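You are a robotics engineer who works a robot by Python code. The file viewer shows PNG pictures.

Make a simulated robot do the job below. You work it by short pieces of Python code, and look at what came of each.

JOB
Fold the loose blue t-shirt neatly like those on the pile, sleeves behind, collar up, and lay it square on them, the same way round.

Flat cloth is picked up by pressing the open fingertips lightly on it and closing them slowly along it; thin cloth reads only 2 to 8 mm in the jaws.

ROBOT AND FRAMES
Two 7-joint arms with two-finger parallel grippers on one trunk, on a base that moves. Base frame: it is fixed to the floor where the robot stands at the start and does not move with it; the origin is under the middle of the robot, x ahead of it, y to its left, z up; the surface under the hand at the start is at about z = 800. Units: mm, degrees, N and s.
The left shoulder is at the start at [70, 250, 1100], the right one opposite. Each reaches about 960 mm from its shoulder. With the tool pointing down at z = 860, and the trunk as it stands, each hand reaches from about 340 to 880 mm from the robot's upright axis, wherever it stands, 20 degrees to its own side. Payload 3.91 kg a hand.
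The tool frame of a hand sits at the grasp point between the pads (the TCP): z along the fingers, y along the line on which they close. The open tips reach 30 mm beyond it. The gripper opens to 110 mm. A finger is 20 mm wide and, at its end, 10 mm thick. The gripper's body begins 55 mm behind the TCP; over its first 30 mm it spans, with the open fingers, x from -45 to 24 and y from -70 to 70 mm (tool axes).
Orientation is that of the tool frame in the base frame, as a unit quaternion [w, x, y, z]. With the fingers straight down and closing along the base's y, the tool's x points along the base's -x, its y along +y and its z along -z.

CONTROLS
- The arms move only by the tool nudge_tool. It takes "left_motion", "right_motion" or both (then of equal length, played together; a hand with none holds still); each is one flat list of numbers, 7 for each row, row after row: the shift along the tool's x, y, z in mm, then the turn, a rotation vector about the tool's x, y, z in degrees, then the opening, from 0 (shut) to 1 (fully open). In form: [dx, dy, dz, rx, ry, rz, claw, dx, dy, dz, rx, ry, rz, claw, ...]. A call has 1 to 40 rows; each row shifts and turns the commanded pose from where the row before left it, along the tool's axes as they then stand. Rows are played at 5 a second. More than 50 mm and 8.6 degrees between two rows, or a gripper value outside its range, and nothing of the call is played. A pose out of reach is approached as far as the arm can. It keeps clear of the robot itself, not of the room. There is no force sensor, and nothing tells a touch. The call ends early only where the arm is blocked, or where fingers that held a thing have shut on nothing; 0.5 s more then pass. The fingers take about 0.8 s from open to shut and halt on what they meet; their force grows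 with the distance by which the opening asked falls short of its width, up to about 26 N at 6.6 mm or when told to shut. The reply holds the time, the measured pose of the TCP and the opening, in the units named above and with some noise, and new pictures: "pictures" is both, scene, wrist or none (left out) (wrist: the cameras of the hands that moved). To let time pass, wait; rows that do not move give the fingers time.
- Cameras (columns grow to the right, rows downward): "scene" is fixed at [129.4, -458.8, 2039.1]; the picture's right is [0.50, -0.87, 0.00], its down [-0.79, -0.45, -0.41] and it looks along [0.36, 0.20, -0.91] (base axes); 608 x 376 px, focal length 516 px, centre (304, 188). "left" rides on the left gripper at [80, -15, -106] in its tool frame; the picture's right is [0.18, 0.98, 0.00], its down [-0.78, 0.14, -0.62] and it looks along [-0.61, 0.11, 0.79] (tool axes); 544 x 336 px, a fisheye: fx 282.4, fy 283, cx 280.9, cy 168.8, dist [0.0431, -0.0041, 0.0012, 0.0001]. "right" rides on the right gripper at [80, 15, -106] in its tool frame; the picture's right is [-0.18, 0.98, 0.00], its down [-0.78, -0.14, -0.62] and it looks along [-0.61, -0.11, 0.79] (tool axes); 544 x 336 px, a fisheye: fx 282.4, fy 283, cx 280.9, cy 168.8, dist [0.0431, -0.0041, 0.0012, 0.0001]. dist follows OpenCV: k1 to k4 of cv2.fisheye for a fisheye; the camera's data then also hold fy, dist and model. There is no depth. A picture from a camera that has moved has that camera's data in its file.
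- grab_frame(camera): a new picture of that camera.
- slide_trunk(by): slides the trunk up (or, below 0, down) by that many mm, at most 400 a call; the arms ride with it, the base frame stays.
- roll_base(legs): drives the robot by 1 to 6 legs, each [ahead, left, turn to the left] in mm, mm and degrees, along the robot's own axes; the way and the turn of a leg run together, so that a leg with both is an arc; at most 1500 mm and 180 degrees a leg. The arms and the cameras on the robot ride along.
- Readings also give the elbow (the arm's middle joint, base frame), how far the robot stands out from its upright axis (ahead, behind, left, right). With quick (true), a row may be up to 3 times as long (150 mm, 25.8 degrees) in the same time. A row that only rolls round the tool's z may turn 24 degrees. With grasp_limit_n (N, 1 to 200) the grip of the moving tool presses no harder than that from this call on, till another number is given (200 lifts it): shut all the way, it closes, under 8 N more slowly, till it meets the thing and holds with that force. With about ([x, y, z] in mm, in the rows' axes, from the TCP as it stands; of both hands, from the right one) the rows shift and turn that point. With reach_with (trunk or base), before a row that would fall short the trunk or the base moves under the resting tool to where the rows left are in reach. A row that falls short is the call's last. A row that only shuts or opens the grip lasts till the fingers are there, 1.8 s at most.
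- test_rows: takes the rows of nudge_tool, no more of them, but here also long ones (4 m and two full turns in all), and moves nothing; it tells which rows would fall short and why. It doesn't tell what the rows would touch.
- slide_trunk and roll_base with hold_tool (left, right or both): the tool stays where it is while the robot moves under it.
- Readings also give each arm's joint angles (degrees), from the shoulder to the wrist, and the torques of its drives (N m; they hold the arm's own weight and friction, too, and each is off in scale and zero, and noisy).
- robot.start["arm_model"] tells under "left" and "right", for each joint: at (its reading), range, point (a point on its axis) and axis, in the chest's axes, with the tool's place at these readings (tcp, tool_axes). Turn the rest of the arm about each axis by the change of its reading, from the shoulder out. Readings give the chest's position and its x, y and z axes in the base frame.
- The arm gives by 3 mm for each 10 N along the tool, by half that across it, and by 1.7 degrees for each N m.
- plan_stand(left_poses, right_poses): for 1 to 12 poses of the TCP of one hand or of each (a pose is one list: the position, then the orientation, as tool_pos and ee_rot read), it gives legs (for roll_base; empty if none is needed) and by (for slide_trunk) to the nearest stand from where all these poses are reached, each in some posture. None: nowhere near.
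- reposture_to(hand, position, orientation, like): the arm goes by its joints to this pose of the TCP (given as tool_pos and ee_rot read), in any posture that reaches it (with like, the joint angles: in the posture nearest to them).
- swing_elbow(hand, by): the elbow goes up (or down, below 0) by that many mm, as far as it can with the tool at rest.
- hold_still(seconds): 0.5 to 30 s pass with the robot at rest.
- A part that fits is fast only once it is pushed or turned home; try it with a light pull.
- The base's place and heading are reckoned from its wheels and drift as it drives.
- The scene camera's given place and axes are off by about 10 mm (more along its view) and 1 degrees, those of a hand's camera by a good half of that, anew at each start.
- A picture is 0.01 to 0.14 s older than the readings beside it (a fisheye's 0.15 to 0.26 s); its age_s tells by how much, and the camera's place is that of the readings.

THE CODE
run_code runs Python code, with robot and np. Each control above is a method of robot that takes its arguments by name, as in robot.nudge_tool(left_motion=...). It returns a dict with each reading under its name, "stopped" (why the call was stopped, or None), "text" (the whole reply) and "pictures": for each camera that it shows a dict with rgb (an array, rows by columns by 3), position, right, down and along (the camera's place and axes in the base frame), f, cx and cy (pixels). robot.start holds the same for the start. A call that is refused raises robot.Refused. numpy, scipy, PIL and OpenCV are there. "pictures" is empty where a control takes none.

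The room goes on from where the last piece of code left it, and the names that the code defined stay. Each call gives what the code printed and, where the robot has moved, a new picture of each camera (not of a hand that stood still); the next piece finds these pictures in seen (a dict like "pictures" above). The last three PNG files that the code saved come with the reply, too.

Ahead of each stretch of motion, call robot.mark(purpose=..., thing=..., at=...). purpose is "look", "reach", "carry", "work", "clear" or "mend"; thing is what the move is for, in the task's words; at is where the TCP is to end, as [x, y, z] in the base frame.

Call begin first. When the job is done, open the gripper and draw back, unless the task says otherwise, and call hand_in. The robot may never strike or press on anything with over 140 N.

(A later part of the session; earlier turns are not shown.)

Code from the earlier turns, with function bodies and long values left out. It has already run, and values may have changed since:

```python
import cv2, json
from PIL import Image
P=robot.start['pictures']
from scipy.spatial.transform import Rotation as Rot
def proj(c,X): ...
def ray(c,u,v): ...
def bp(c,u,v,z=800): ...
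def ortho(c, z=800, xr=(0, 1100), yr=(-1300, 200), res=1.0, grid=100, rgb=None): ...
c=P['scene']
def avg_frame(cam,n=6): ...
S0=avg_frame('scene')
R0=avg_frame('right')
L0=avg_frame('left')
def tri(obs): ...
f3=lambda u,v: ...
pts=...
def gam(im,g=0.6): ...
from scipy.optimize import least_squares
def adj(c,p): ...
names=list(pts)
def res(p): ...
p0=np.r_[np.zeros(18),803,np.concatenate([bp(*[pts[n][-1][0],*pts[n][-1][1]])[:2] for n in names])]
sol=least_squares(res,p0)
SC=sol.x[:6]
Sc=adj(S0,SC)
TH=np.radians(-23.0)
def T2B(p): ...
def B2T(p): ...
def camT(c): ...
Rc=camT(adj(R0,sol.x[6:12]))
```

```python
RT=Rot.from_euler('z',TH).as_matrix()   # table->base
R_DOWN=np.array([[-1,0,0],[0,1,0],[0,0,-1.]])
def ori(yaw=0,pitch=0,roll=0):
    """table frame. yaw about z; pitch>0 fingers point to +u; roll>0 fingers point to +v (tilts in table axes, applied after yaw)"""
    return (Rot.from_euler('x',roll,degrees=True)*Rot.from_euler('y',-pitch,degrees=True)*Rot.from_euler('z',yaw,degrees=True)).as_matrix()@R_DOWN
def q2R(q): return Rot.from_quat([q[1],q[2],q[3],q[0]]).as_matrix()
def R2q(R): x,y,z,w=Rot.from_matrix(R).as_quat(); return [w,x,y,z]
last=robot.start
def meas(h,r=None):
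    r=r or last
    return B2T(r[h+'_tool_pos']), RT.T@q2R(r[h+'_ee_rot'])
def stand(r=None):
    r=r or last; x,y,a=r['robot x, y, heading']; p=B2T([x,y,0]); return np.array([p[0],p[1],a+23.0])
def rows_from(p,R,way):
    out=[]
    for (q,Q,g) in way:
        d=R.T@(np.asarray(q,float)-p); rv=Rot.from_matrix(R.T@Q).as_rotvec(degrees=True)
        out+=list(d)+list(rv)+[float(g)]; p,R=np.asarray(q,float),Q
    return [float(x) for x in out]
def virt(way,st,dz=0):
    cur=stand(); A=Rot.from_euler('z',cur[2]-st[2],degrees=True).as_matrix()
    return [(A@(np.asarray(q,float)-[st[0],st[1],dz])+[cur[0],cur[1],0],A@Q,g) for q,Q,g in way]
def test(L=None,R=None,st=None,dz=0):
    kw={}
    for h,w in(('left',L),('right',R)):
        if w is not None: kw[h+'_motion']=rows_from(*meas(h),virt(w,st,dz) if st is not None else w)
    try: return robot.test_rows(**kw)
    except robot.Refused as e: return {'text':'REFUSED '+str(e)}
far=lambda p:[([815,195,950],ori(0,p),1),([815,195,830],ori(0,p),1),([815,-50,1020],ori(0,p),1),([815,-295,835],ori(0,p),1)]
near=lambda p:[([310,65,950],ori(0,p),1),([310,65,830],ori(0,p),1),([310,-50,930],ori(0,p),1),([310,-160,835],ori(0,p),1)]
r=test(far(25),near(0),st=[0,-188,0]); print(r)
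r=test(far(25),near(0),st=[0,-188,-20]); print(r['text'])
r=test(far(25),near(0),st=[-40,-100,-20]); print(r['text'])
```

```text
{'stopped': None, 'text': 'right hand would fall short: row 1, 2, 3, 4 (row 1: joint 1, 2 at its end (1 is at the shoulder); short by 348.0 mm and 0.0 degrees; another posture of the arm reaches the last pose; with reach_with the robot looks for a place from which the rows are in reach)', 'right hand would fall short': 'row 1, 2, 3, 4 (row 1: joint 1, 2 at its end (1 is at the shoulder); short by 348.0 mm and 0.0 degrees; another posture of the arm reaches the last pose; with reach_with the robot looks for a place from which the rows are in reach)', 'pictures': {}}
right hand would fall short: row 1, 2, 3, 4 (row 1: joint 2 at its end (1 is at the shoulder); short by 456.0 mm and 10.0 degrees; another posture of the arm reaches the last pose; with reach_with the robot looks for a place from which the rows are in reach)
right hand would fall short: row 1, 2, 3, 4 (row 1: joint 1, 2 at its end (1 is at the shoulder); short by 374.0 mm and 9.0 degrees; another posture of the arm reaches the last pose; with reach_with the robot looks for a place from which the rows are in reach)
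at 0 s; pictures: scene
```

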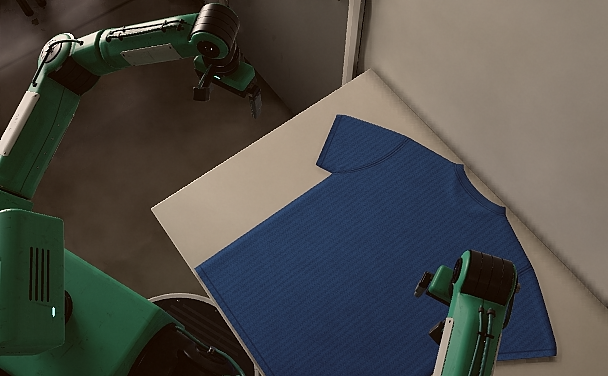

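```python
AM=robot.start['arm_model']
def rod(a,t):
    K=np.array([[0,-a[2],a[1]],[a[2],0,-a[0]],[-a[1],a[0],0]]); return np.eye(3)+np.sin(t)*K+(1-np.cos(t))*K@K
ARM={}
for h in AM:
    m=AM[h]; ax=np.array(m['axis']); ax/=np.linalg.norm(ax,axis=1)[:,None]
    U,_,Vt=np.linalg.svd(np.array(m['tool_axes']).T)
    ARM[h]=dict(at=np.array(m['at']),rng=np.array(m['range']),pt=np.array(m['point']),ax=ax,tcp=np.array(m['tcp']),R=U@Vt)
def fk(h,q):
    m=ARM[h]; R=np.eye(3); t=np.zeros(3); Ps=[];As=[]
    for i in range(7):
        Ps.append(R@m['pt'][i]+t); As.append(R@m['ax'][i])
        Ri=rod(m['ax'][i],np.radians(q[i]-m['at'][i])); t=t+R@(m['pt'][i]-Ri@m['pt'][i]); R=R@Ri
    return R@m['tcp']+t,R@m['R'],np.array(Ps),np.array(As)
for h in ARM:
    p,R,Ps,As=fk(h,np.zeros(7)); print(h,p,'\n',R,'\n',Ps,'\n',As)
def ik(h,p,R,q0,it=60,center=0.0):
    m=ARM[h]; q=np.array(q0,float); lo,hi=m['rng'].T
    for _ in range(it):
        x,Rx,Ps,As=fk(h,q); e=np.r_[p-x,200*Rot.from_matrix(R@Rx.T).as_rotvec()]
        if np.linalg.norm(e)<0.2 and center==0: break
        J=np.r_[np.cross(As,x-Ps).T,200*As.T]
        free=np.ones(7)
        for k in range(3):
            Jf=J*free; dq=Jf.T@np.linalg.solve(Jf@Jf.T+100*np.eye(6),e)
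            bad=((q<=lo+1e-6)&(dq<0))|((q>=hi-1e-6)&(dq>0))
            if not bad.any(): break
            free[bad]=0
        dq=np.degrees(dq); s=np.abs(dq).max()
        if s>12: dq*=12/s
        q=np.clip(q+dq,lo,hi)
    x,Rx,Ps,As=fk(h,q)
    return q,np.linalg.norm(np.r_[p-x,200*Rot.from_matrix(R@Rx.T).as_rotvec()]),Ps
def to_chest(p,R,st,zc=1100):
    A=Rot.from_euler('z',-st[2],degrees=True).as_matrix()
    return A@(np.asarray(p,float)-[st[0],st[1],zc]),A@R
rng=np.random.default_rng(0)
def sols(h,p,R,st,zc=1100,n=30):
    pc,Rc_=to_chest(p,R,st,zc); out=[]
    lo,hi=ARM[h]['rng'].T
    for _ in range(n):
        q,e,Ps=ik(h,pc,Rc_,lo+(hi-lo)*rng.uniform(.1,.9,7))
        if e<1: out.append((q,Ps[3]))
    return out
for q,el in sorted(sols('right',[310,65,830],ori(0,0),[0,-188,0]),key=lambda s:s[0][0]): print(q.round(),el.round())
```

```text
left [  69.59  250.15 -959.9 ] 
 [[-1. -0.  0.]
 [-0.  1. -0.]
 [-0. -0. -1.]] 
 [[  66.4   176.5     0.2 ]
 [  66.44  252.1     0.05]
 [  66.76  251.85 -119.95]
 [  87.72  251.38 -399.85]
 [  68.09  251.08 -518.32]
 [  68.97  250.56 -769.89]
 [  69.14  250.45 -824.89]] 
 [[ 0. -1.  0.]
 [ 1.  0.  0.]
 [-0.  0.  1.]
 [ 0. -1.  0.]
 [-0.  0.  1.]
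 [-0. -1.  0.]
 [-0.  0.  1.]]
right [  69.41 -249.73 -959.05] 
 [[-1.  0.  0.]
 [ 0.  1. -0.]
 [-0. -0. -1.]] 
 [[  66.4  -172.3     0.9 ]
 [  66.39 -247.9     1.  ]
 [  66.76 -248.16 -119.01]
 [  87.66 -248.64 -398.94]
 [  68.   -248.92 -517.43]
 [  68.76 -249.4  -769.06]
 [  68.99 -249.44 -824.06]] 
 [[ 0. -1.  0.]
 [-1. -0. -0.]
 [ 0. -0. -1.]
 [-0. -1.  0.]
 [ 0. -0. -1.]
 [-0. -1.  0.]
 [ 0. -0. -1.]]
[  51.  -21.  -77.   92.   51. -115.  100.] [ 355.  -85. -224.]
[  51.  -21.  -77.   92.   51. -115.  100.] [ 355.  -85. -224.]
[  62.  -19.  -84.   92.   63. -105.  107.] [ 395.  -96. -170.]
[  67.  -19.  -87.   92. -112.  101.  -71.] [ 409.  -99. -143.]
[  67.  -19.  -87.   92. -111.  100.  -71.] [ 410.  -99. -140.]
[ 83. -20. -98.  92. -96.  85. -67.] [434. -94. -43.]
[  99.  -23. -108.   92.   98.  -69.  112.] [424. -74.  53.]
at 0 s; pictures: none, as the robot has not moved
```

```python
from scipy.spatial.transform import Slerp
from scipy.interpolate import CubicSpline, PchipInterpolator
CMD={h:(*meas(h),1.0) for h in('left','right')}
print(CMD['left'][0],CMD['right'][0])
look=([450,-720,1100],ori(0,0,-30),1)
print(test(R=[look])['text'])
yc=32
def oriA(yaw,tilt,roll=0):
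    """yaw about z, then tilt about the closing axis (fingers lean to the yawed forward direction), roll about that forward direction"""
    return Rot.from_euler('z',yaw,degrees=True).as_matrix()@ori(0,tilt,roll)
Lh=([310,65,950],oriA(0,0),1)
print(test(R=[look,([650,-300,1000],oriA(15,10),1),([800,170,950],oriA(32,20),1)],L=[(*CMD['left'][:2],1),Lh,Lh])['text'])
print(test(R=[look,([450,-500,900],oriA(15,10),1),([650,-300,900],oriA(15,10),1),([800,170,950],oriA(32,20),1)],L=[(*CMD['left'][:2],1),Lh,Lh,Lh])['text'])
for nm,h,p,R,st in [('look','right',look[0],look[1],[0,0,23]),('far','right',[805,185,828],oriA(32,20),[0,0,23]),('near','left',[300,65,828],oriA(0,0),[0,0,23])]:
    print(nm)
    for q,el in sorted(sols(h,p,R,st,n=25),key=lambda s:s[1][2]): print(q.round(),el.round())
```

```text
[ 531.69  223.62 1143.3 ] [ 612.27 -369.55 1089.5 ]
every row is in reach
every row is in reach
every row is in reach
look
[  66.   44.   61.   97.  -65. -108. -102.] [ 321. -540. -100.]
[ 66.  44.  61.  97. 115. 108.  78.] [ 321. -540. -100.]
[  96.  120.  -67.   97. -123.  114.  164.] [-120. -602.  -12.]
[  93.  121.  -66.   97.   59. -113.  -15.] [-125. -600.   -2.]
[  87.  123.  -65.   97.   63. -109.  -13.] [-133. -594.   20.]
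[  81.  124.  -63.   97.   67. -105.  -11.] [-140. -588.   43.]
[106.  29.  71.  97.  83.  70.  72.] [ 391. -459.  104.]
[113.  27.  74.  97.  77.  63.  73.] [ 383. -448.  143.]
[ 23. 146. -66.  97. 108. -58.  -9.] [ -54. -488.  298.]
[ 21. 146. -66.  97. -70.  56. 170.] [ -46. -484.  304.]
[ 20. 147. -67.  97. -68.  55. 170.] [ -40. -482.  308.]
[ 20. 147. -67.  97. 112. -55. -10.] [ -40. -482.  308.]
[ 20. 147. -67.  97. -68.  54. 170.] [ -38. -481.  310.]
[ 154.   23.   94.   97. -164.  -32.  -69.] [ 222. -422.  327.]
[157.  23.  95.  97.  10.  32. 115.] [ 209. -423.  332.]
[168.  24. 100.  97. 164. -32. -44.] [ 143. -431.  349.]
[170.  25. 101.  97. -20.  33. 139.] [ 132. -433.  350.]
far
[ 55.  -1. -16.  57.  12. -91.   5.] [ 407. -238. -209.]
[ 56.   1. -19.  57.  14. -91.   7.] [ 409. -247. -207.]
[ 55. -15.  12.  57. -16. -91. -10.] [ 396. -150. -205.]
[ 55. -16.  14.  57. -17. -91. -11.] [ 395. -145. -203.]
[ 58.   6. -29.  57.  25. -89.  12.] [ 415. -278. -195.]
[ 56. -19.  22.  57. -25. -89. -15.] [ 394. -122. -193.]
[ 57. -20.  24.  57. 153.  88. 164.] [ 393. -116. -189.]
[ 73.  18. -70.  57.  60. -75.  28.] [ 438. -355. -105.]
[ 85.  19. -97.  57.  80. -63.  32.] [ 449. -363.  -32.]
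[  89.   19. -105.   57.  -94.   60. -147.] [ 451. -359.  -11.]
[ 105.    8. -147.   57.  -51.   40. -156.] [ 455. -290.   87.]
[ 105.    7. -147.   57.  -50.   40. -156.] [ 455. -289.   88.]
[ 105.    7. -147.   57.  130.  -40.   24.] [ 455. -289.   88.]
near
[  54.    5.  -78.  124.   63. -115.   86.] [ 394.  270. -230.]
[  55.    6.  -79.  124.   63. -114.   86.] [ 396.  271. -226.]
[  56.    6.  -80.  124.   64. -113.   87.] [ 402.  272. -218.]
[  60.    6.  -82.  124. -113.  109.  -91.] [ 415.  277. -196.]
[  90.    5. -104.  124.  -98.   79.  -83.] [467. 266.  -7.]
[  91.    4. -105.  124.   82.  -78.   97.] [467. 264.   0.]
[ 138.  -23. -133.  124.  -57.   21.  -99.] [319.  83. 261.]
at 0 s; pictures: scene
```

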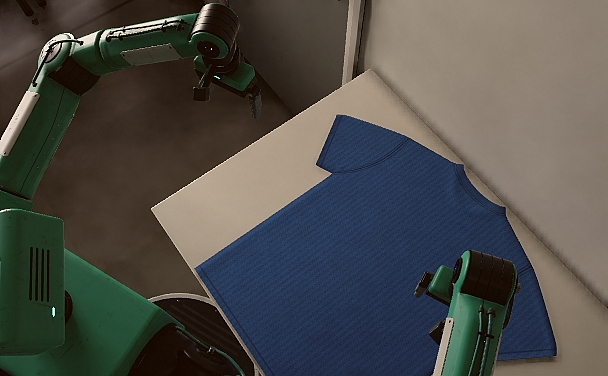

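```python
from scipy.spatial.transform import RotationSpline
def dense(h,way,knots=None):
    W=[CMD[h]]+list(way); Pp=np.array([w[0] for w in W],float); Rs=Rot.from_matrix(np.array([w[1] for w in W])); G=np.array([w[2] for w in W],float)
    if knots is None:
        d=np.linalg.norm(np.diff(Pp,axis=0),axis=1); a=np.degrees((Rs[:-1].inv()*Rs[1:]).magnitude())*5.5
        knots=np.r_[0,np.cumsum(np.maximum(np.maximum(d,a),1))]
    knots=np.array(knots,float)/knots[-1]
    fp=PchipInterpolator(knots,Pp); sl=Slerp(knots,Rs)
    return lambda s:[(fp(t),sl(t).as_matrix(),float(np.interp(t,knots,G))) for t in np.clip(s,0,1)]
def ease(n,k=0.5):
    t=np.arange(1,n+1)/n; return (1-k)*t+k*(3*t*t-2*t**3)
def plan(L=None,R=None,step=45,rot=8.0,knots=None,nmin=1,k=0.5):
    fs={h:dense(h,w,knots) for h,w in(('left',L),('right',R)) if w is not None}
    for n in range(nmin,200):
        ws={h:f(ease(n,k)) for h,f in fs.items()}; ok=True
        for h,w in ws.items():
            a=np.array(rows_from(*CMD[h][:2],w)).reshape(-1,7)
            if np.linalg.norm(a[:,:3],axis=1).max()>step or np.linalg.norm(a[:,3:6],axis=1).max()>rot: ok=False
        if ok: return ws
def kwrows(ws): return {h+'_motion':rows_from(*CMD[h][:2],w) for h,w in ws.items()}
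def check(ws): 
    t=robot.test_rows(**kwrows(ws))['text']; print(len(next(iter(ws.values()))),'rows:',t); return t.startswith('every row')
def report(r):
    for h in('left','right'):
        p,R=meas(h,r); print(h,'pos',p.round(1),'err',(p-CMD[h][0]).round(1),'ang %.1f'%np.degrees(Rot.from_matrix(R.T@CMD[h][1]).magnitude()),'w',r[h+'_gripper_width'],'q',r[h+'_joint angles'],'elb',B2T(r[h+'_elbow']).round())
    print('t',r['t'],'stand',stand(r).round(1),'chest z',r['chest position'][2],'stopped',r['stopped'])
def play(ws,quiet=False,**kw):
    global last
    r=robot.nudge_tool(**kwrows(ws),**kw); last=r
    for h,w in ws.items(): CMD[h]=w[-1]
    if not quiet or r['stopped']: report(r)
    if r['stopped'] or 'short' in r['text']: print(r['text'])
    return r
def mark(p,thing,atT): robot.mark(purpose=p,thing=thing,at=[float(x) for x in T2B(atT)])
def up(im,s=3): return cv2.resize(im,None,fx=s,fy=s,interpolation=cv2.INTER_CUBIC)
def save(im,n): Image.fromarray(im).save(n)
ws=plan(R=[look])
if check(ws):
    mark('look','the pile of folded t-shirts',look[0]); play(ws)
    R1=avg_frame('right'); save(up(gam(R1['rgb'],.75)),'a.png'); save(gam(ortho(camT(R1),z=835,xr=(200,1000),yr=(-1300,-500),res=.7),.75),'b.png')
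```

```text
11 rows: every row is in reach
left pos [ 531.5  223.5 1143.5] err [-0.1 -0.2  0.2] ang 0.1 w 110.0 q [99.8, 11.8, -67.5, 81.6, 96.5, -115.4, 73.3] elb [ 299.  468. 1174.]
right pos [ 449.1 -720.7 1099.6] err [-0.9 -0.7 -0.4] ang 0.1 w 110.0 q [50.5, 136.5, -60.8, 98.2, 87.3, -81.8, -5.8] elb [  83. -549. 1284.]
t 2.7 stand [-2.2  0.3 22.8] chest z 1099.7 stopped None
at 3 s; pictures: scene, right, a.png, b.png
```

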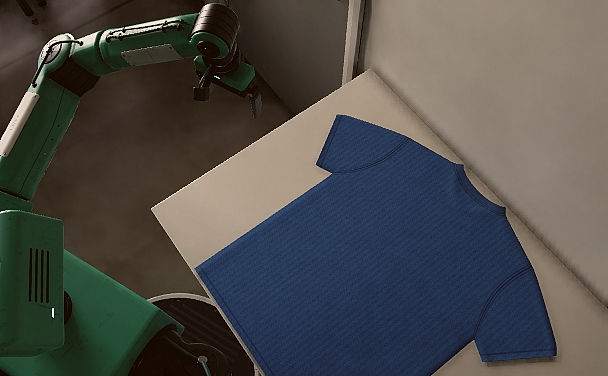

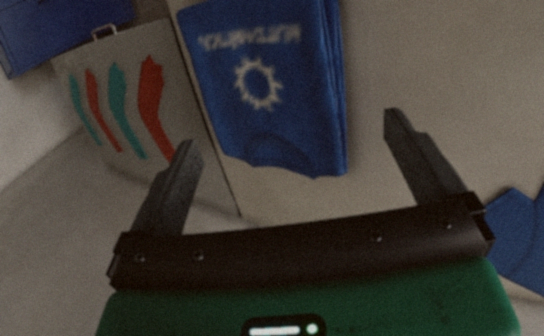

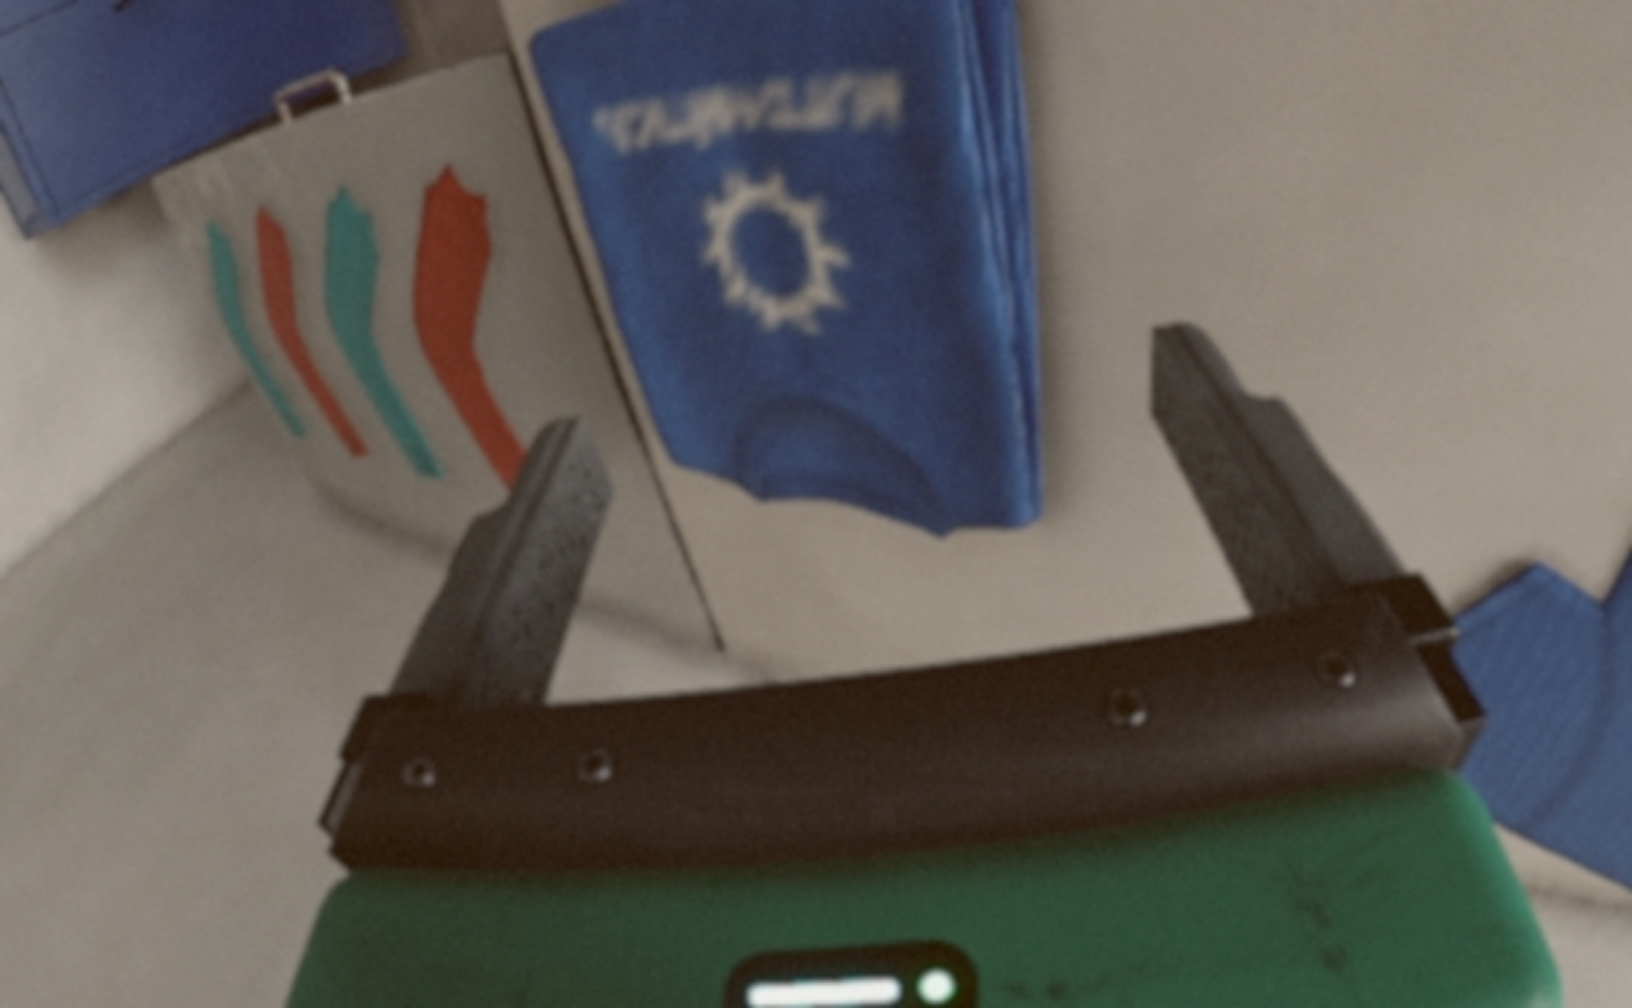

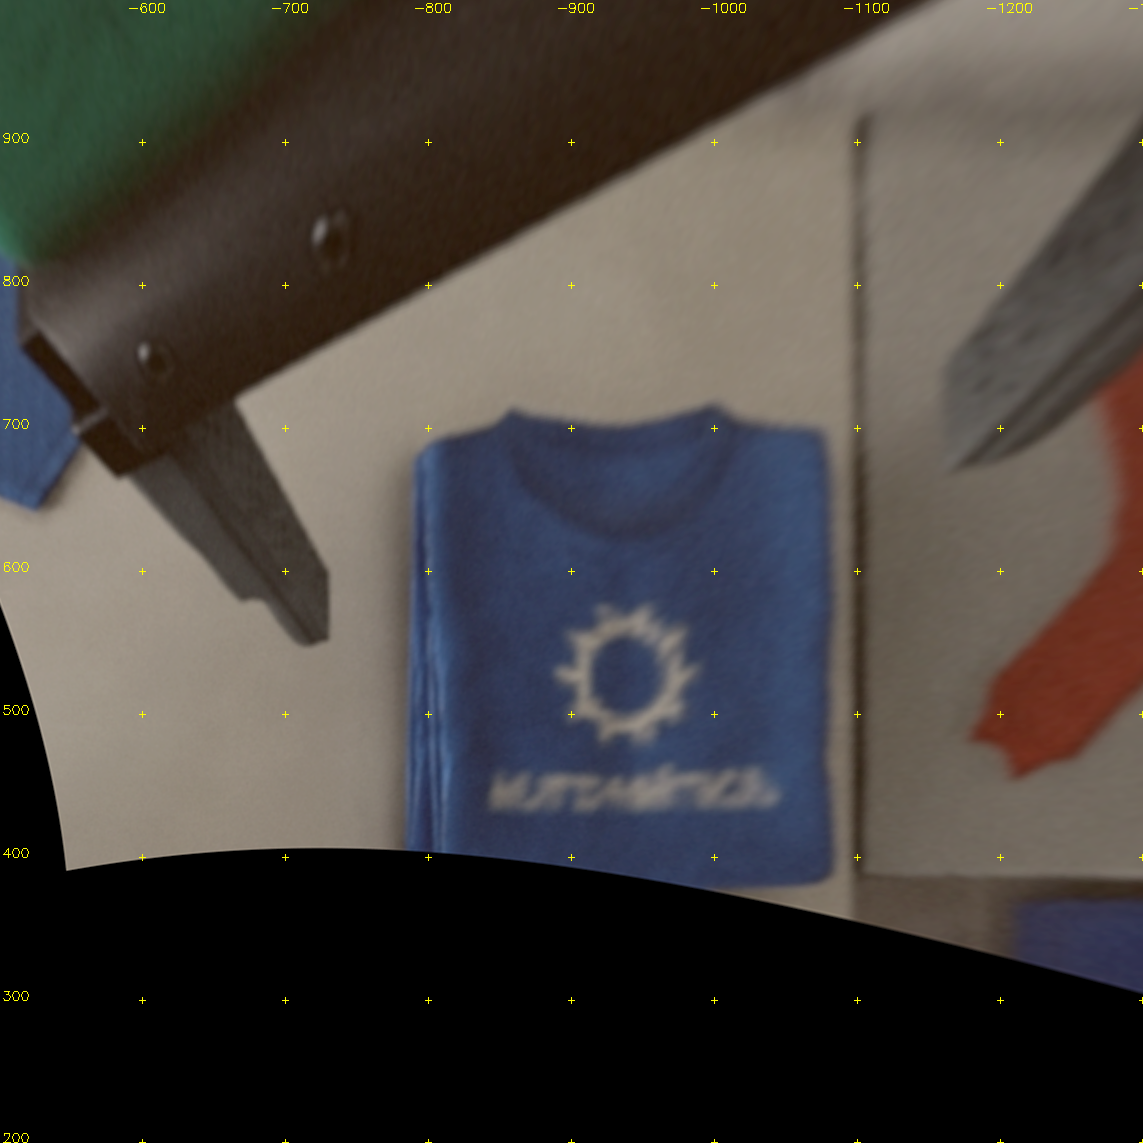

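```python
save(gam(ortho(camT(R1),z=800,xr=(100,1200),yr=(-2000,-400),res=1.2),.75),'a.png')
A=camT(R0);B=camT(R1)
print(B['position'])
save(np.hstack([gam(ortho(A,z=815,xr=(550,800),yr=(-1000,-750),res=.4,grid=50),.6),gam(ortho(B,z=815,xr=(550,800),yr=(-1000,-750),res=.4,grid=50),.6)]),'b.png')
print('slR1',tri([(A,f3(559,199)),(B,f3(1538,563))]))
print('pitR',tri([(A,f3(651,247)),(B,f3(1602,601))]))
print('tip',tri([(A,(8,81)),(B,f3(944,538))]))
print('tip',tri([(A,(16,81)),(B,f3(944,538))]))
print('corner',tri([(A,f3(110,215)),(B,f3(1043,518))]))
for z in (810,820,830):
    print(z,[bp(B,*f3(*p),z=z)[:2].round() for p in [(944,538),(762,501),(672,460),(530,40),(640,2),(1043,518),(1015,2),(965,2)]])
```

```text
[ 368.26 -656.17 1185.4 ]
slR1 (array([ 684.48, -503.81,  780.88]), [array([-0.6,  0.8]), array([ 0.6, -0.7])])
pitR (array([ 705.07, -453.47,  775.96]), [array([-0.8,  0.9]), array([ 0.7, -0.8])])
tip (array([ 735.92, -868.26,  808.97]), [array([-0.7,  1. ]), array([ 0.7, -0.9])])
tip (array([ 750.19, -875.82,  787.62]), [array([-2.5,  3. ]), array([ 2.3, -2.9])])
corner (array([ 722.36, -806.49,  785.2 ]), [array([-0.7,  0.9]), array([ 0.7, -0.9])])
810 [array([ 738., -870.]), array([  742., -1021.]), array([  719., -1105.]), array([  387., -1109.]), array([  381., -1008.]), array([ 703., -799.]), array([ 409., -792.]), array([ 407., -816.])]
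820 [array([ 728., -864.]), array([  732., -1012.]), array([  710., -1093.]), array([  386., -1097.]), array([ 381., -998.]), array([ 694., -795.]), array([ 408., -789.]), array([ 406., -812.])]
830 [array([ 718., -858.]), array([  722., -1002.]), array([  701., -1081.]), array([  386., -1085.]), array([ 381., -989.]), array([ 685., -791.]), array([ 407., -785.]), array([ 405., -808.])]
at 3 s; pictures: a.png, b.png
```

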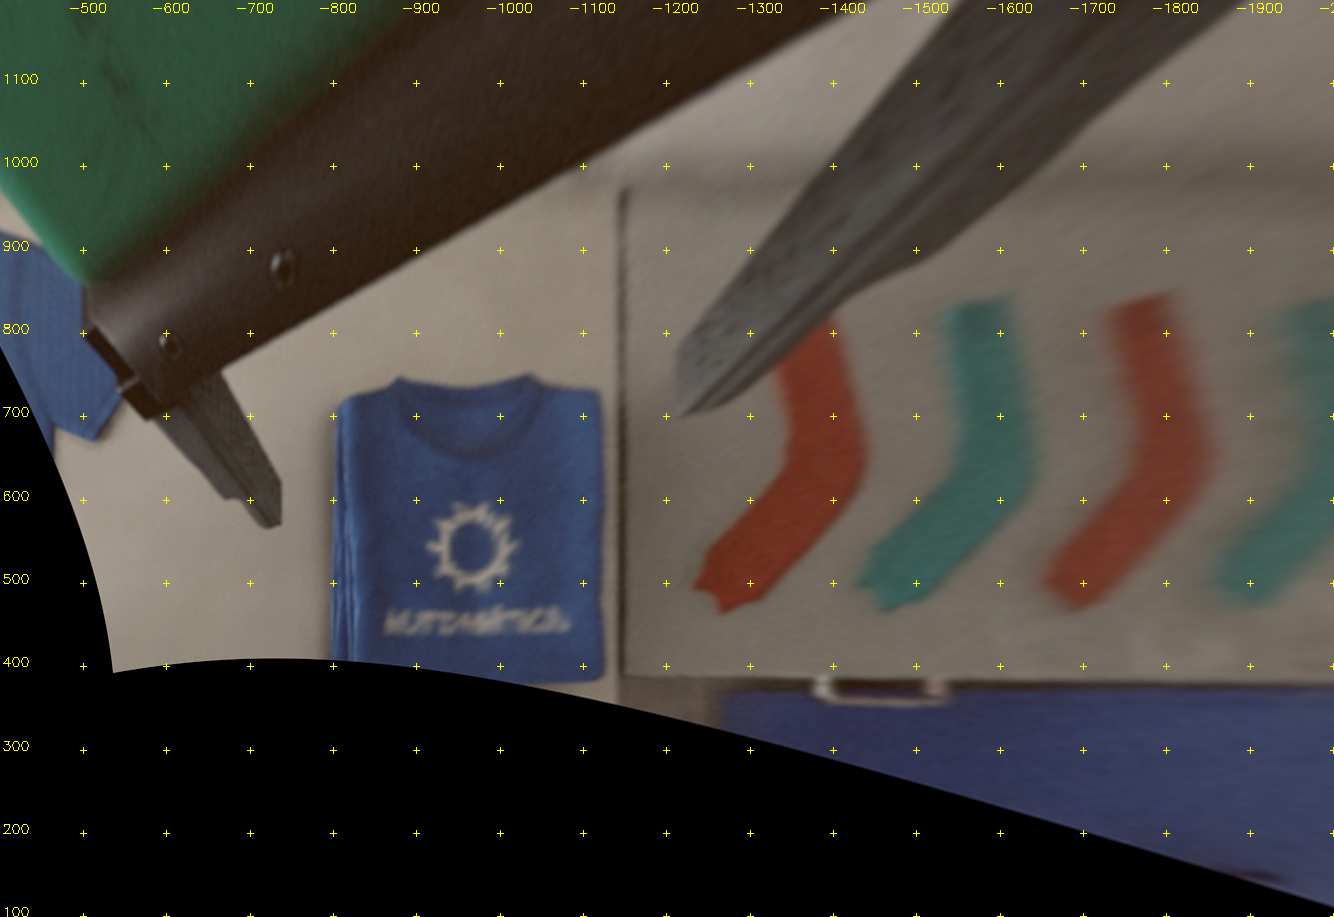

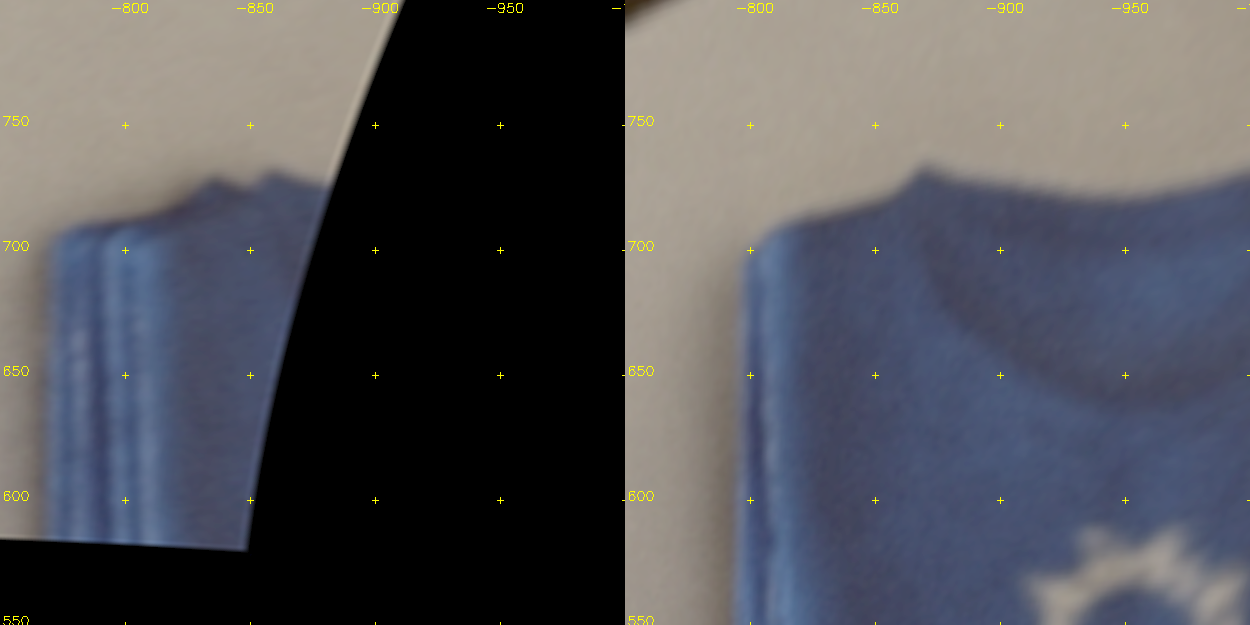

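```python
def tcp_for(tip,R):
    """TCP so that the lowest edge of the finger ends is at height tip[2] and their middle over tip[:2]"""
    tip=np.asarray(tip,float); p=tip-30*R[:,2]; p[2]+=10*abs(R[2,0]); return p
def show(h,p,R,st,zc=1100,n=16):
    s=[x for x in sorted(sols(h,p,R,st,zc,n=n),key=lambda s:s[1][2]) if x[0][1]<90]
    print(h,np.round(p),len(s)); 
    for q,el in s[::max(1,len(s)//3)]: print('   ',q.round(),el.round())
for st in ([-2,-110,22.8],[-2,-140,22.8]):
    print('--',st)
    for h,t,R in [('right',[811,170,800],oriA(32,28)),('left',[295,50,800],oriA(0,0)),('left',[295,-115,810],oriA(0,0)),('right',[822,-238,810],oriA(0,15)),('right',[905,-70,800],oriA(0,20))]:
        show(h,tcp_for(t,R),R,st)
g=[robot.grab_frame(camera='scene') for _ in range(5)]
print(g[0].keys())
```

```text
-- [-2, -110, 22.8]
right [799. 163. 831.] 8
    [ 58. -13.  -6.  49.  -4. -79.   4.] [ 406. -158. -191.]
    [ 62.  -1. -36.  49.  23. -77.  18.] [ 428. -231. -170.]
    [ 64.   2. -43.  49.  29. -75.  21.] [ 433. -246. -160.]
    [  76.    9.  -78.   49. -121.   65. -147.] [ 455. -289.  -87.]
left [295.  50. 830.] 3
    [  53.   20.  -72.  131. -116.  115. -103.] [ 375.  371. -226.]
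    [  95.   20. -110.  131.   82.  -73.   89.] [449. 368.  29.]
    [ 114.   10. -126.  131.   89.  -52.   91.] [434. 306. 150.]
left [ 295. -115.  840.] 6
    [  58.   -5.  -82.  118. -115.  113.  -87.] [ 405.  198. -207.]
    [  81.   -5.  -96.  118. -100.   90.  -80.] [458. 200. -64.]
    [ 102.   -9. -109.  118.   92.  -66.  102.] [450. 169.  79.]
right [ 814. -238.  842.] 9
    [  50.   42.  -34.   79. -134.   97. -142.] [ 314. -505. -180.]
    [ 75. -21.  78.  79. 113.  81. 147.] [ 434. -120.  -93.]
    [  99.   51. -117.   79.  -93.   62. -127.] [ 330. -548.   36.]
right [895. -70. 832.] 10
    [ 62.  12. -22.  47.  16. -87.  29.] [ 422. -324. -167.]
    [  68.   20.  -48.   47. -141.   82. -141.] [ 424. -372. -130.]
    [  78.   25.  -78.   47. -117.   73. -134.] [ 430. -399.  -71.]
    [  88.   25. -105.   47.   84.  -64.   49.] [ 437. -398.  -14.]
-- [-2, -140, 22.8]
right [799. 163. 831.] 6
    [ 62. -14.  -9.  40.  -2. -75.   7.] [ 417. -149. -165.]
    [ 61. -19.   5.  40. -14. -74.   2.] [ 410. -123. -162.]
    [ 78.   3. -81.  40.  62. -62.  31.] [ 460. -250.  -75.]
left [295.  50. 830.] 6
    [  52.   25.  -70.  132.   65. -113.   73.] [ 365.  403. -220.]
    [  80.   28.  -96.  132. -103.   88.  -98.] [424. 422. -62.]
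    [ 134.   -7. -146.  132.  105.  -20.   81.] [361. 194. 265.]
left [ 295. -115.  840.] 5
    [  58.   -1.  -81.  121.   65. -114.   91.] [ 407.  228. -210.]
    [  65.    0.  -85.  121.   70. -106.   94.] [ 429.  234. -169.]
    [  74.    1.  -91.  121. -105.   97.  -83.] [ 451.  236. -112.]
    [ 111.   -8. -115.  121.   96.  -56.  100.] [435. 176. 136.]
    [ 114.  -10. -116.  121.  -82.   52.  -80.] [426. 167. 153.]
right [ 814. -238.  842.] 11
    [  48.   -2.   25.   78.  -21. -106.   -4.] [ 377. -242. -251.]
    [ 52.  39. -35.  78.  44. -97.  40.] [ 329. -490. -181.]
    [ 66. -21.  62.  78. -57. -89. -26.] [ 418. -124. -145.]
    [ 82.  50. -89.  78.  74. -75.  53.] [ 335. -543.  -34.]
right [895. -70. 832.] 12
    [ 63.  -0.   3.  42. -10. -86.  20.] [ 431. -248. -165.]
    [ 68. -13.  41.  42. -46. -79.   7.] [ 436. -172. -133.]
    [ 73.  19. -62.  42.  50. -78.  43.] [ 438. -360.  -99.]
dict_keys(['stopped', 'text', 'taken', 'pictures'])
at 3 s; pictures: none, as the robot has not moved
```

```python
def sync(r):
    """after a base/trunk/reposture move: carry the commanded poses along"""
    global last
    last=r
    for h in CMD: CMD[h]=(*meas(h,r),CMD[h][2])
def roll_to(st,**kw):
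    cur=stand(); d=Rot.from_euler('z',-cur[2],degrees=True).apply([st[0]-cur[0],st[1]-cur[1],0]); a=st[2]-cur[2]
    if abs(a)>0.5:   # arc: chord -> body velocity
        t=np.radians(a); V=np.array([[np.sin(t),-(1-np.cos(t))],[1-np.cos(t),np.sin(t)]])/t; d[:2]=np.linalg.solve(V,d[:2])
    else: a=0
    r=robot.roll_base(legs=[[float(d[0]),float(d[1]),float(a)]],**kw); sync(r); report(r); return r
mark('reach','the left sleeve and hem of the blue t-shirt',[790,160,900])
r=roll_to([-6,-120,22.8]); print(r['text'])
def chest2T(p,st=None,zc=1100):
    st=stand() if st is None else st
    return Rot.from_euler('z',st[2],degrees=True).apply(p)+[st[0],st[1],zc]
Rf=oriA(32,28); pre=tcp_for([811,170,800],Rf)+[-15,-10,100]
q1,e,_=ik('right',*to_chest(pre,Rf,stand()),[75,8,-70,55,55,-65,30]); print(pre,q1.round(),e)
q0=np.array(last['right_joint angles'])
for t in np.linspace(0,1,9):
    x,Rx,Ps,_=fk('right',q0+(q1-q0)*t); print(chest2T(x).round(),chest2T(Ps[5]).round(),chest2T(Ps[3]).round())
R2=avg_frame('right'); L2=avg_frame('left'); S2=avg_frame('scene')
save(gam(ortho(camT(R2),z=832,xr=(200,1000),yr=(-1300,-500),res=.7),.75),'b.png')
```

```text
left pos [ 528.1  102.4 1143.6] err [0. 0. 0.] ang 0.0 w 110.0 q [99.8, 11.8, -67.5, 81.6, 96.5, -115.4, 73.3] elb [ 296.  346. 1174.]
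right pos [ 445.4 -841.2 1100.4] err [0. 0. 0.] ang 0.0 w 110.0 q [50.4, 136.5, -60.7, 98.4, 87.1, -81.8, -5.6] elb [  80. -671. 1285.]
t 4.5 stand [  -1.5 -122.1   23. ] chest z 1099.3 stopped None
t: 4.5
left_tool_pos: [526.1, -112.1, 1143.6]
left_ee_rot: [0.0, -0.002, 1.0, 0.001]
left_gripper_width: 110.0
left_joint angles: [99.8, 11.8, -67.5, 81.6, 96.5, -115.4, 73.3]
left_joint torques: [23.2, 0.98, 10.7, -1.05, 0.11, -0.19, -0.27]
left_elbow: [408.1, 203.0, 1174.0]
right_tool_pos: [81.3, -948.4, 1100.4]
right_ee_rot: [-0.052, 0.191, 0.946, -0.255]
right_gripper_width: 110.0
right_joint angles: [50.4, 136.5, -60.7, 98.4, 87.1, -81.8, -5.6]
right_joint torques: [-5.12, 14.14, 8.66, -4.28, -0.53, -0.06, -0.01]
right_elbow: [-189.0, -649.1, 1284.9]
trunk travel left (down, up): [-535.0, 405.0]
robot x, y, heading: [-49.1, -111.8, 0.0]
stands out: [630.0, 290.0, 390.0, 900.0]
chest position: [-48.4, -112.8, 1099.3]
chest axes: [[1.0, 0.0, -0.0024], [0.0, 1.0, 0.0015], [0.0024, -0.0015, 1.0]]
[784.06 152.54 931.18] [ 80.  10. -70.  56.  56. -76.  34.] 0.12148947798284782
[ 441. -840. 1105.] [ 439. -745. 1269.] [  77. -671. 1286.]
[ 543. -808. 1025.] [ 527. -732. 1198.] [ 158. -707. 1220.]
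[ 644. -739.  955.] [ 616. -682. 1134.] [ 247. -711. 1155.]
[ 735. -636.  901.] [ 697. -598. 1084.] [ 336. -682. 1098.]
[ 809. -503.  868.] [ 761. -484. 1051.] [ 418. -624. 1055.]
[ 856. -347.  856.] [ 800. -347. 1038.] [ 485. -541. 1028.]
[ 870. -179.  866.] [ 808. -195. 1044.] [ 531. -440. 1018.]
[847.  -9. 893.] [ 777.  -41. 1066.] [ 550. -330. 1024.]
[784. 152. 931.] [ 708.  105. 1099.] [ 539. -219. 1043.]
at 5 s; pictures: scene, right, left, b.png
```

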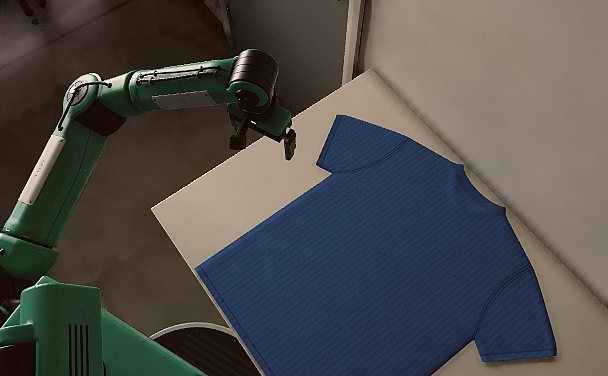

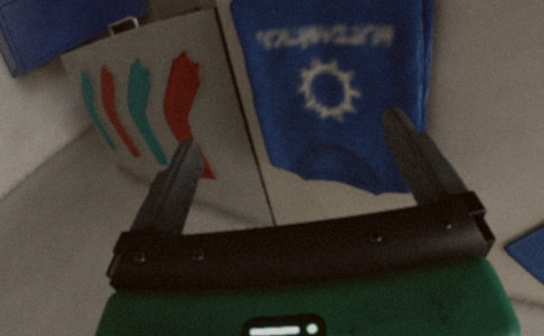

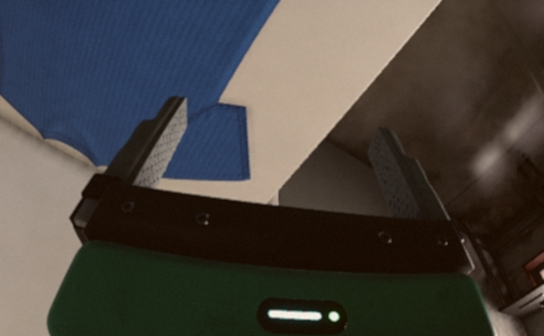

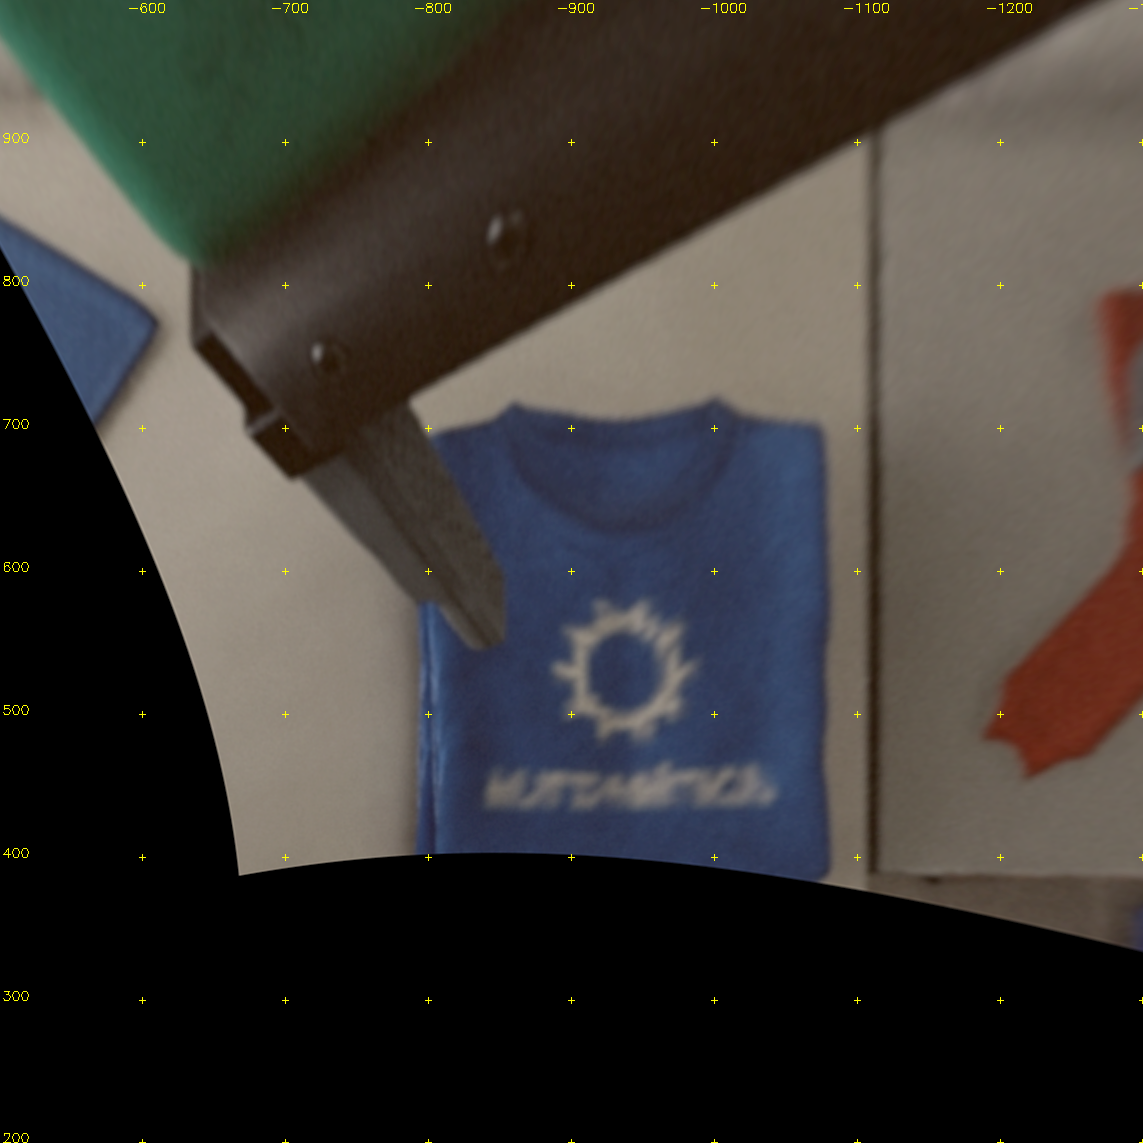

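```python
print(stand(),CMD['right'][0],CMD['left'][0])
mid=np.array([720,-170,1010.]); Rm=oriA(20,18)
q0=np.array(last['right_joint angles'])
q1,e,_=ik('right',*to_chest(mid,Rm,stand()),[75,30,-65,85,60,-80,30]); print(q1.round(),e)
for t in np.linspace(0,1,7):
    x,Rx,Ps,_=fk('right',q0+(q1-q0)*t); print(chest2T(x).round(),chest2T(Ps[5]).round(),chest2T(Ps[3]).round())
```

```text
[  -1.51 -122.1    23.  ] [ 445.41 -841.24 1100.4 ] [ 528.08  102.38 1143.6 ]
[ 77.  51. -59.  99.  72. -99.  44.] 0.13625141203263338
[ 441. -840. 1105.] [ 439. -745. 1269.] [  77. -671. 1286.]
[ 529. -776. 1033.] [ 518. -703. 1208.] [ 147. -705. 1224.]
[ 609. -684.  983.] [ 588. -632. 1164.] [ 227. -713. 1165.]
[ 674. -570.  957.] [ 644. -537. 1142.] [ 309. -694. 1115.]
[ 717. -441.  955.] [ 679. -427. 1140.] [ 389. -650. 1078.]
[ 734. -305.  974.] [ 687. -308. 1158.] [ 459. -583. 1057.]
[ 720. -170. 1010.] [ 665. -190. 1191.] [ 514. -499. 1053.]
at 5 s; pictures: none, as the robot has not moved
```

```python
mark('reach','the left sleeve and hem of the blue t-shirt',[790,160,890])
r=robot.reposture_to(hand='right',position=[float(x) for x in T2B(mid)],orientation=[float(x) for x in R2q(RT@Rm)],like=[float(x) for x in q1])
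last=r; CMD['right']=(mid,Rm,1.0); report(r)
Rf=oriA(32,28); Rn=oriA(0,0)
gF=42/110; gN=40/110
tipF=np.array([811,171,800.]); tipN=np.array([297,47,800.])
preF=tcp_for(tipF+[0,0,45],Rf); preN=tcp_for(tipN+[0,0,45],Rn)
ws=plan(L=[([380,70,1000],oriA(10,0),.6),(preN,Rn,gN)],R=[([770,50,975],oriA(28,25),.6),(preF,Rf,gF)],knots=[0,.6,1])
if check(ws):
    r=play(ws)
    R3=avg_frame('right',4); L3=avg_frame('left',4); S3=avg_frame('scene',3)
    save(np.vstack([up(gam(R3['rgb'],.75),2),up(gam(L3['rgb'],.75),2)]),'a.png')
    save(np.hstack([gam(ortho(camT(R3),z=802,xr=(700,950),yr=(50,300),res=.4,grid=50),.7),gam(ortho(camT(L3),z=802,xr=(200,450),yr=(-75,175),res=.4,grid=50),.7)]),'b.png')
```

```text
left pos [ 528.3  101.6 1143.5] err [ 0.2 -0.8 -0.1] ang 0.1 w 110.0 q [99.9, 11.7, -67.4, 81.9, 96.6, -115.5, 73.7] elb [ 296.  345. 1175.]
right pos [ 719.9 -170.  1009.5] err [-0.1 -0.  -0.5] ang 0.3 w 110.0 q [78.6, 51.7, -60.1, 99.7, 72.7, -99.3, 44.7] elb [ 514. -503. 1058.]
t 9.1 stand [  -1.5 -122.    23. ] chest z 1099.4 stopped None
10 rows: every row is in reach
left pos [296.7  47.6 875.2] err [-0.3  0.6  0.2] ang 0.3 w 40.0 q [88.3, 23.7, -95.2, 133.4, 84.4, -87.0, 86.9] elb [ 251.  413. 1090.]
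right pos [798.8 163.8 875.8] err [-0.3  0.3 -0.4] ang 0.3 w 42.0 q [77.3, 7.8, -70.6, 50.4, 54.5, -70.8, 32.2] elb [ 532. -204. 1022.]
t 12.1 stand [  -1.5 -122.    23. ] chest z 1102.2 stopped None
at 12 s; pictures: scene, right, left, a.png, b.png
```

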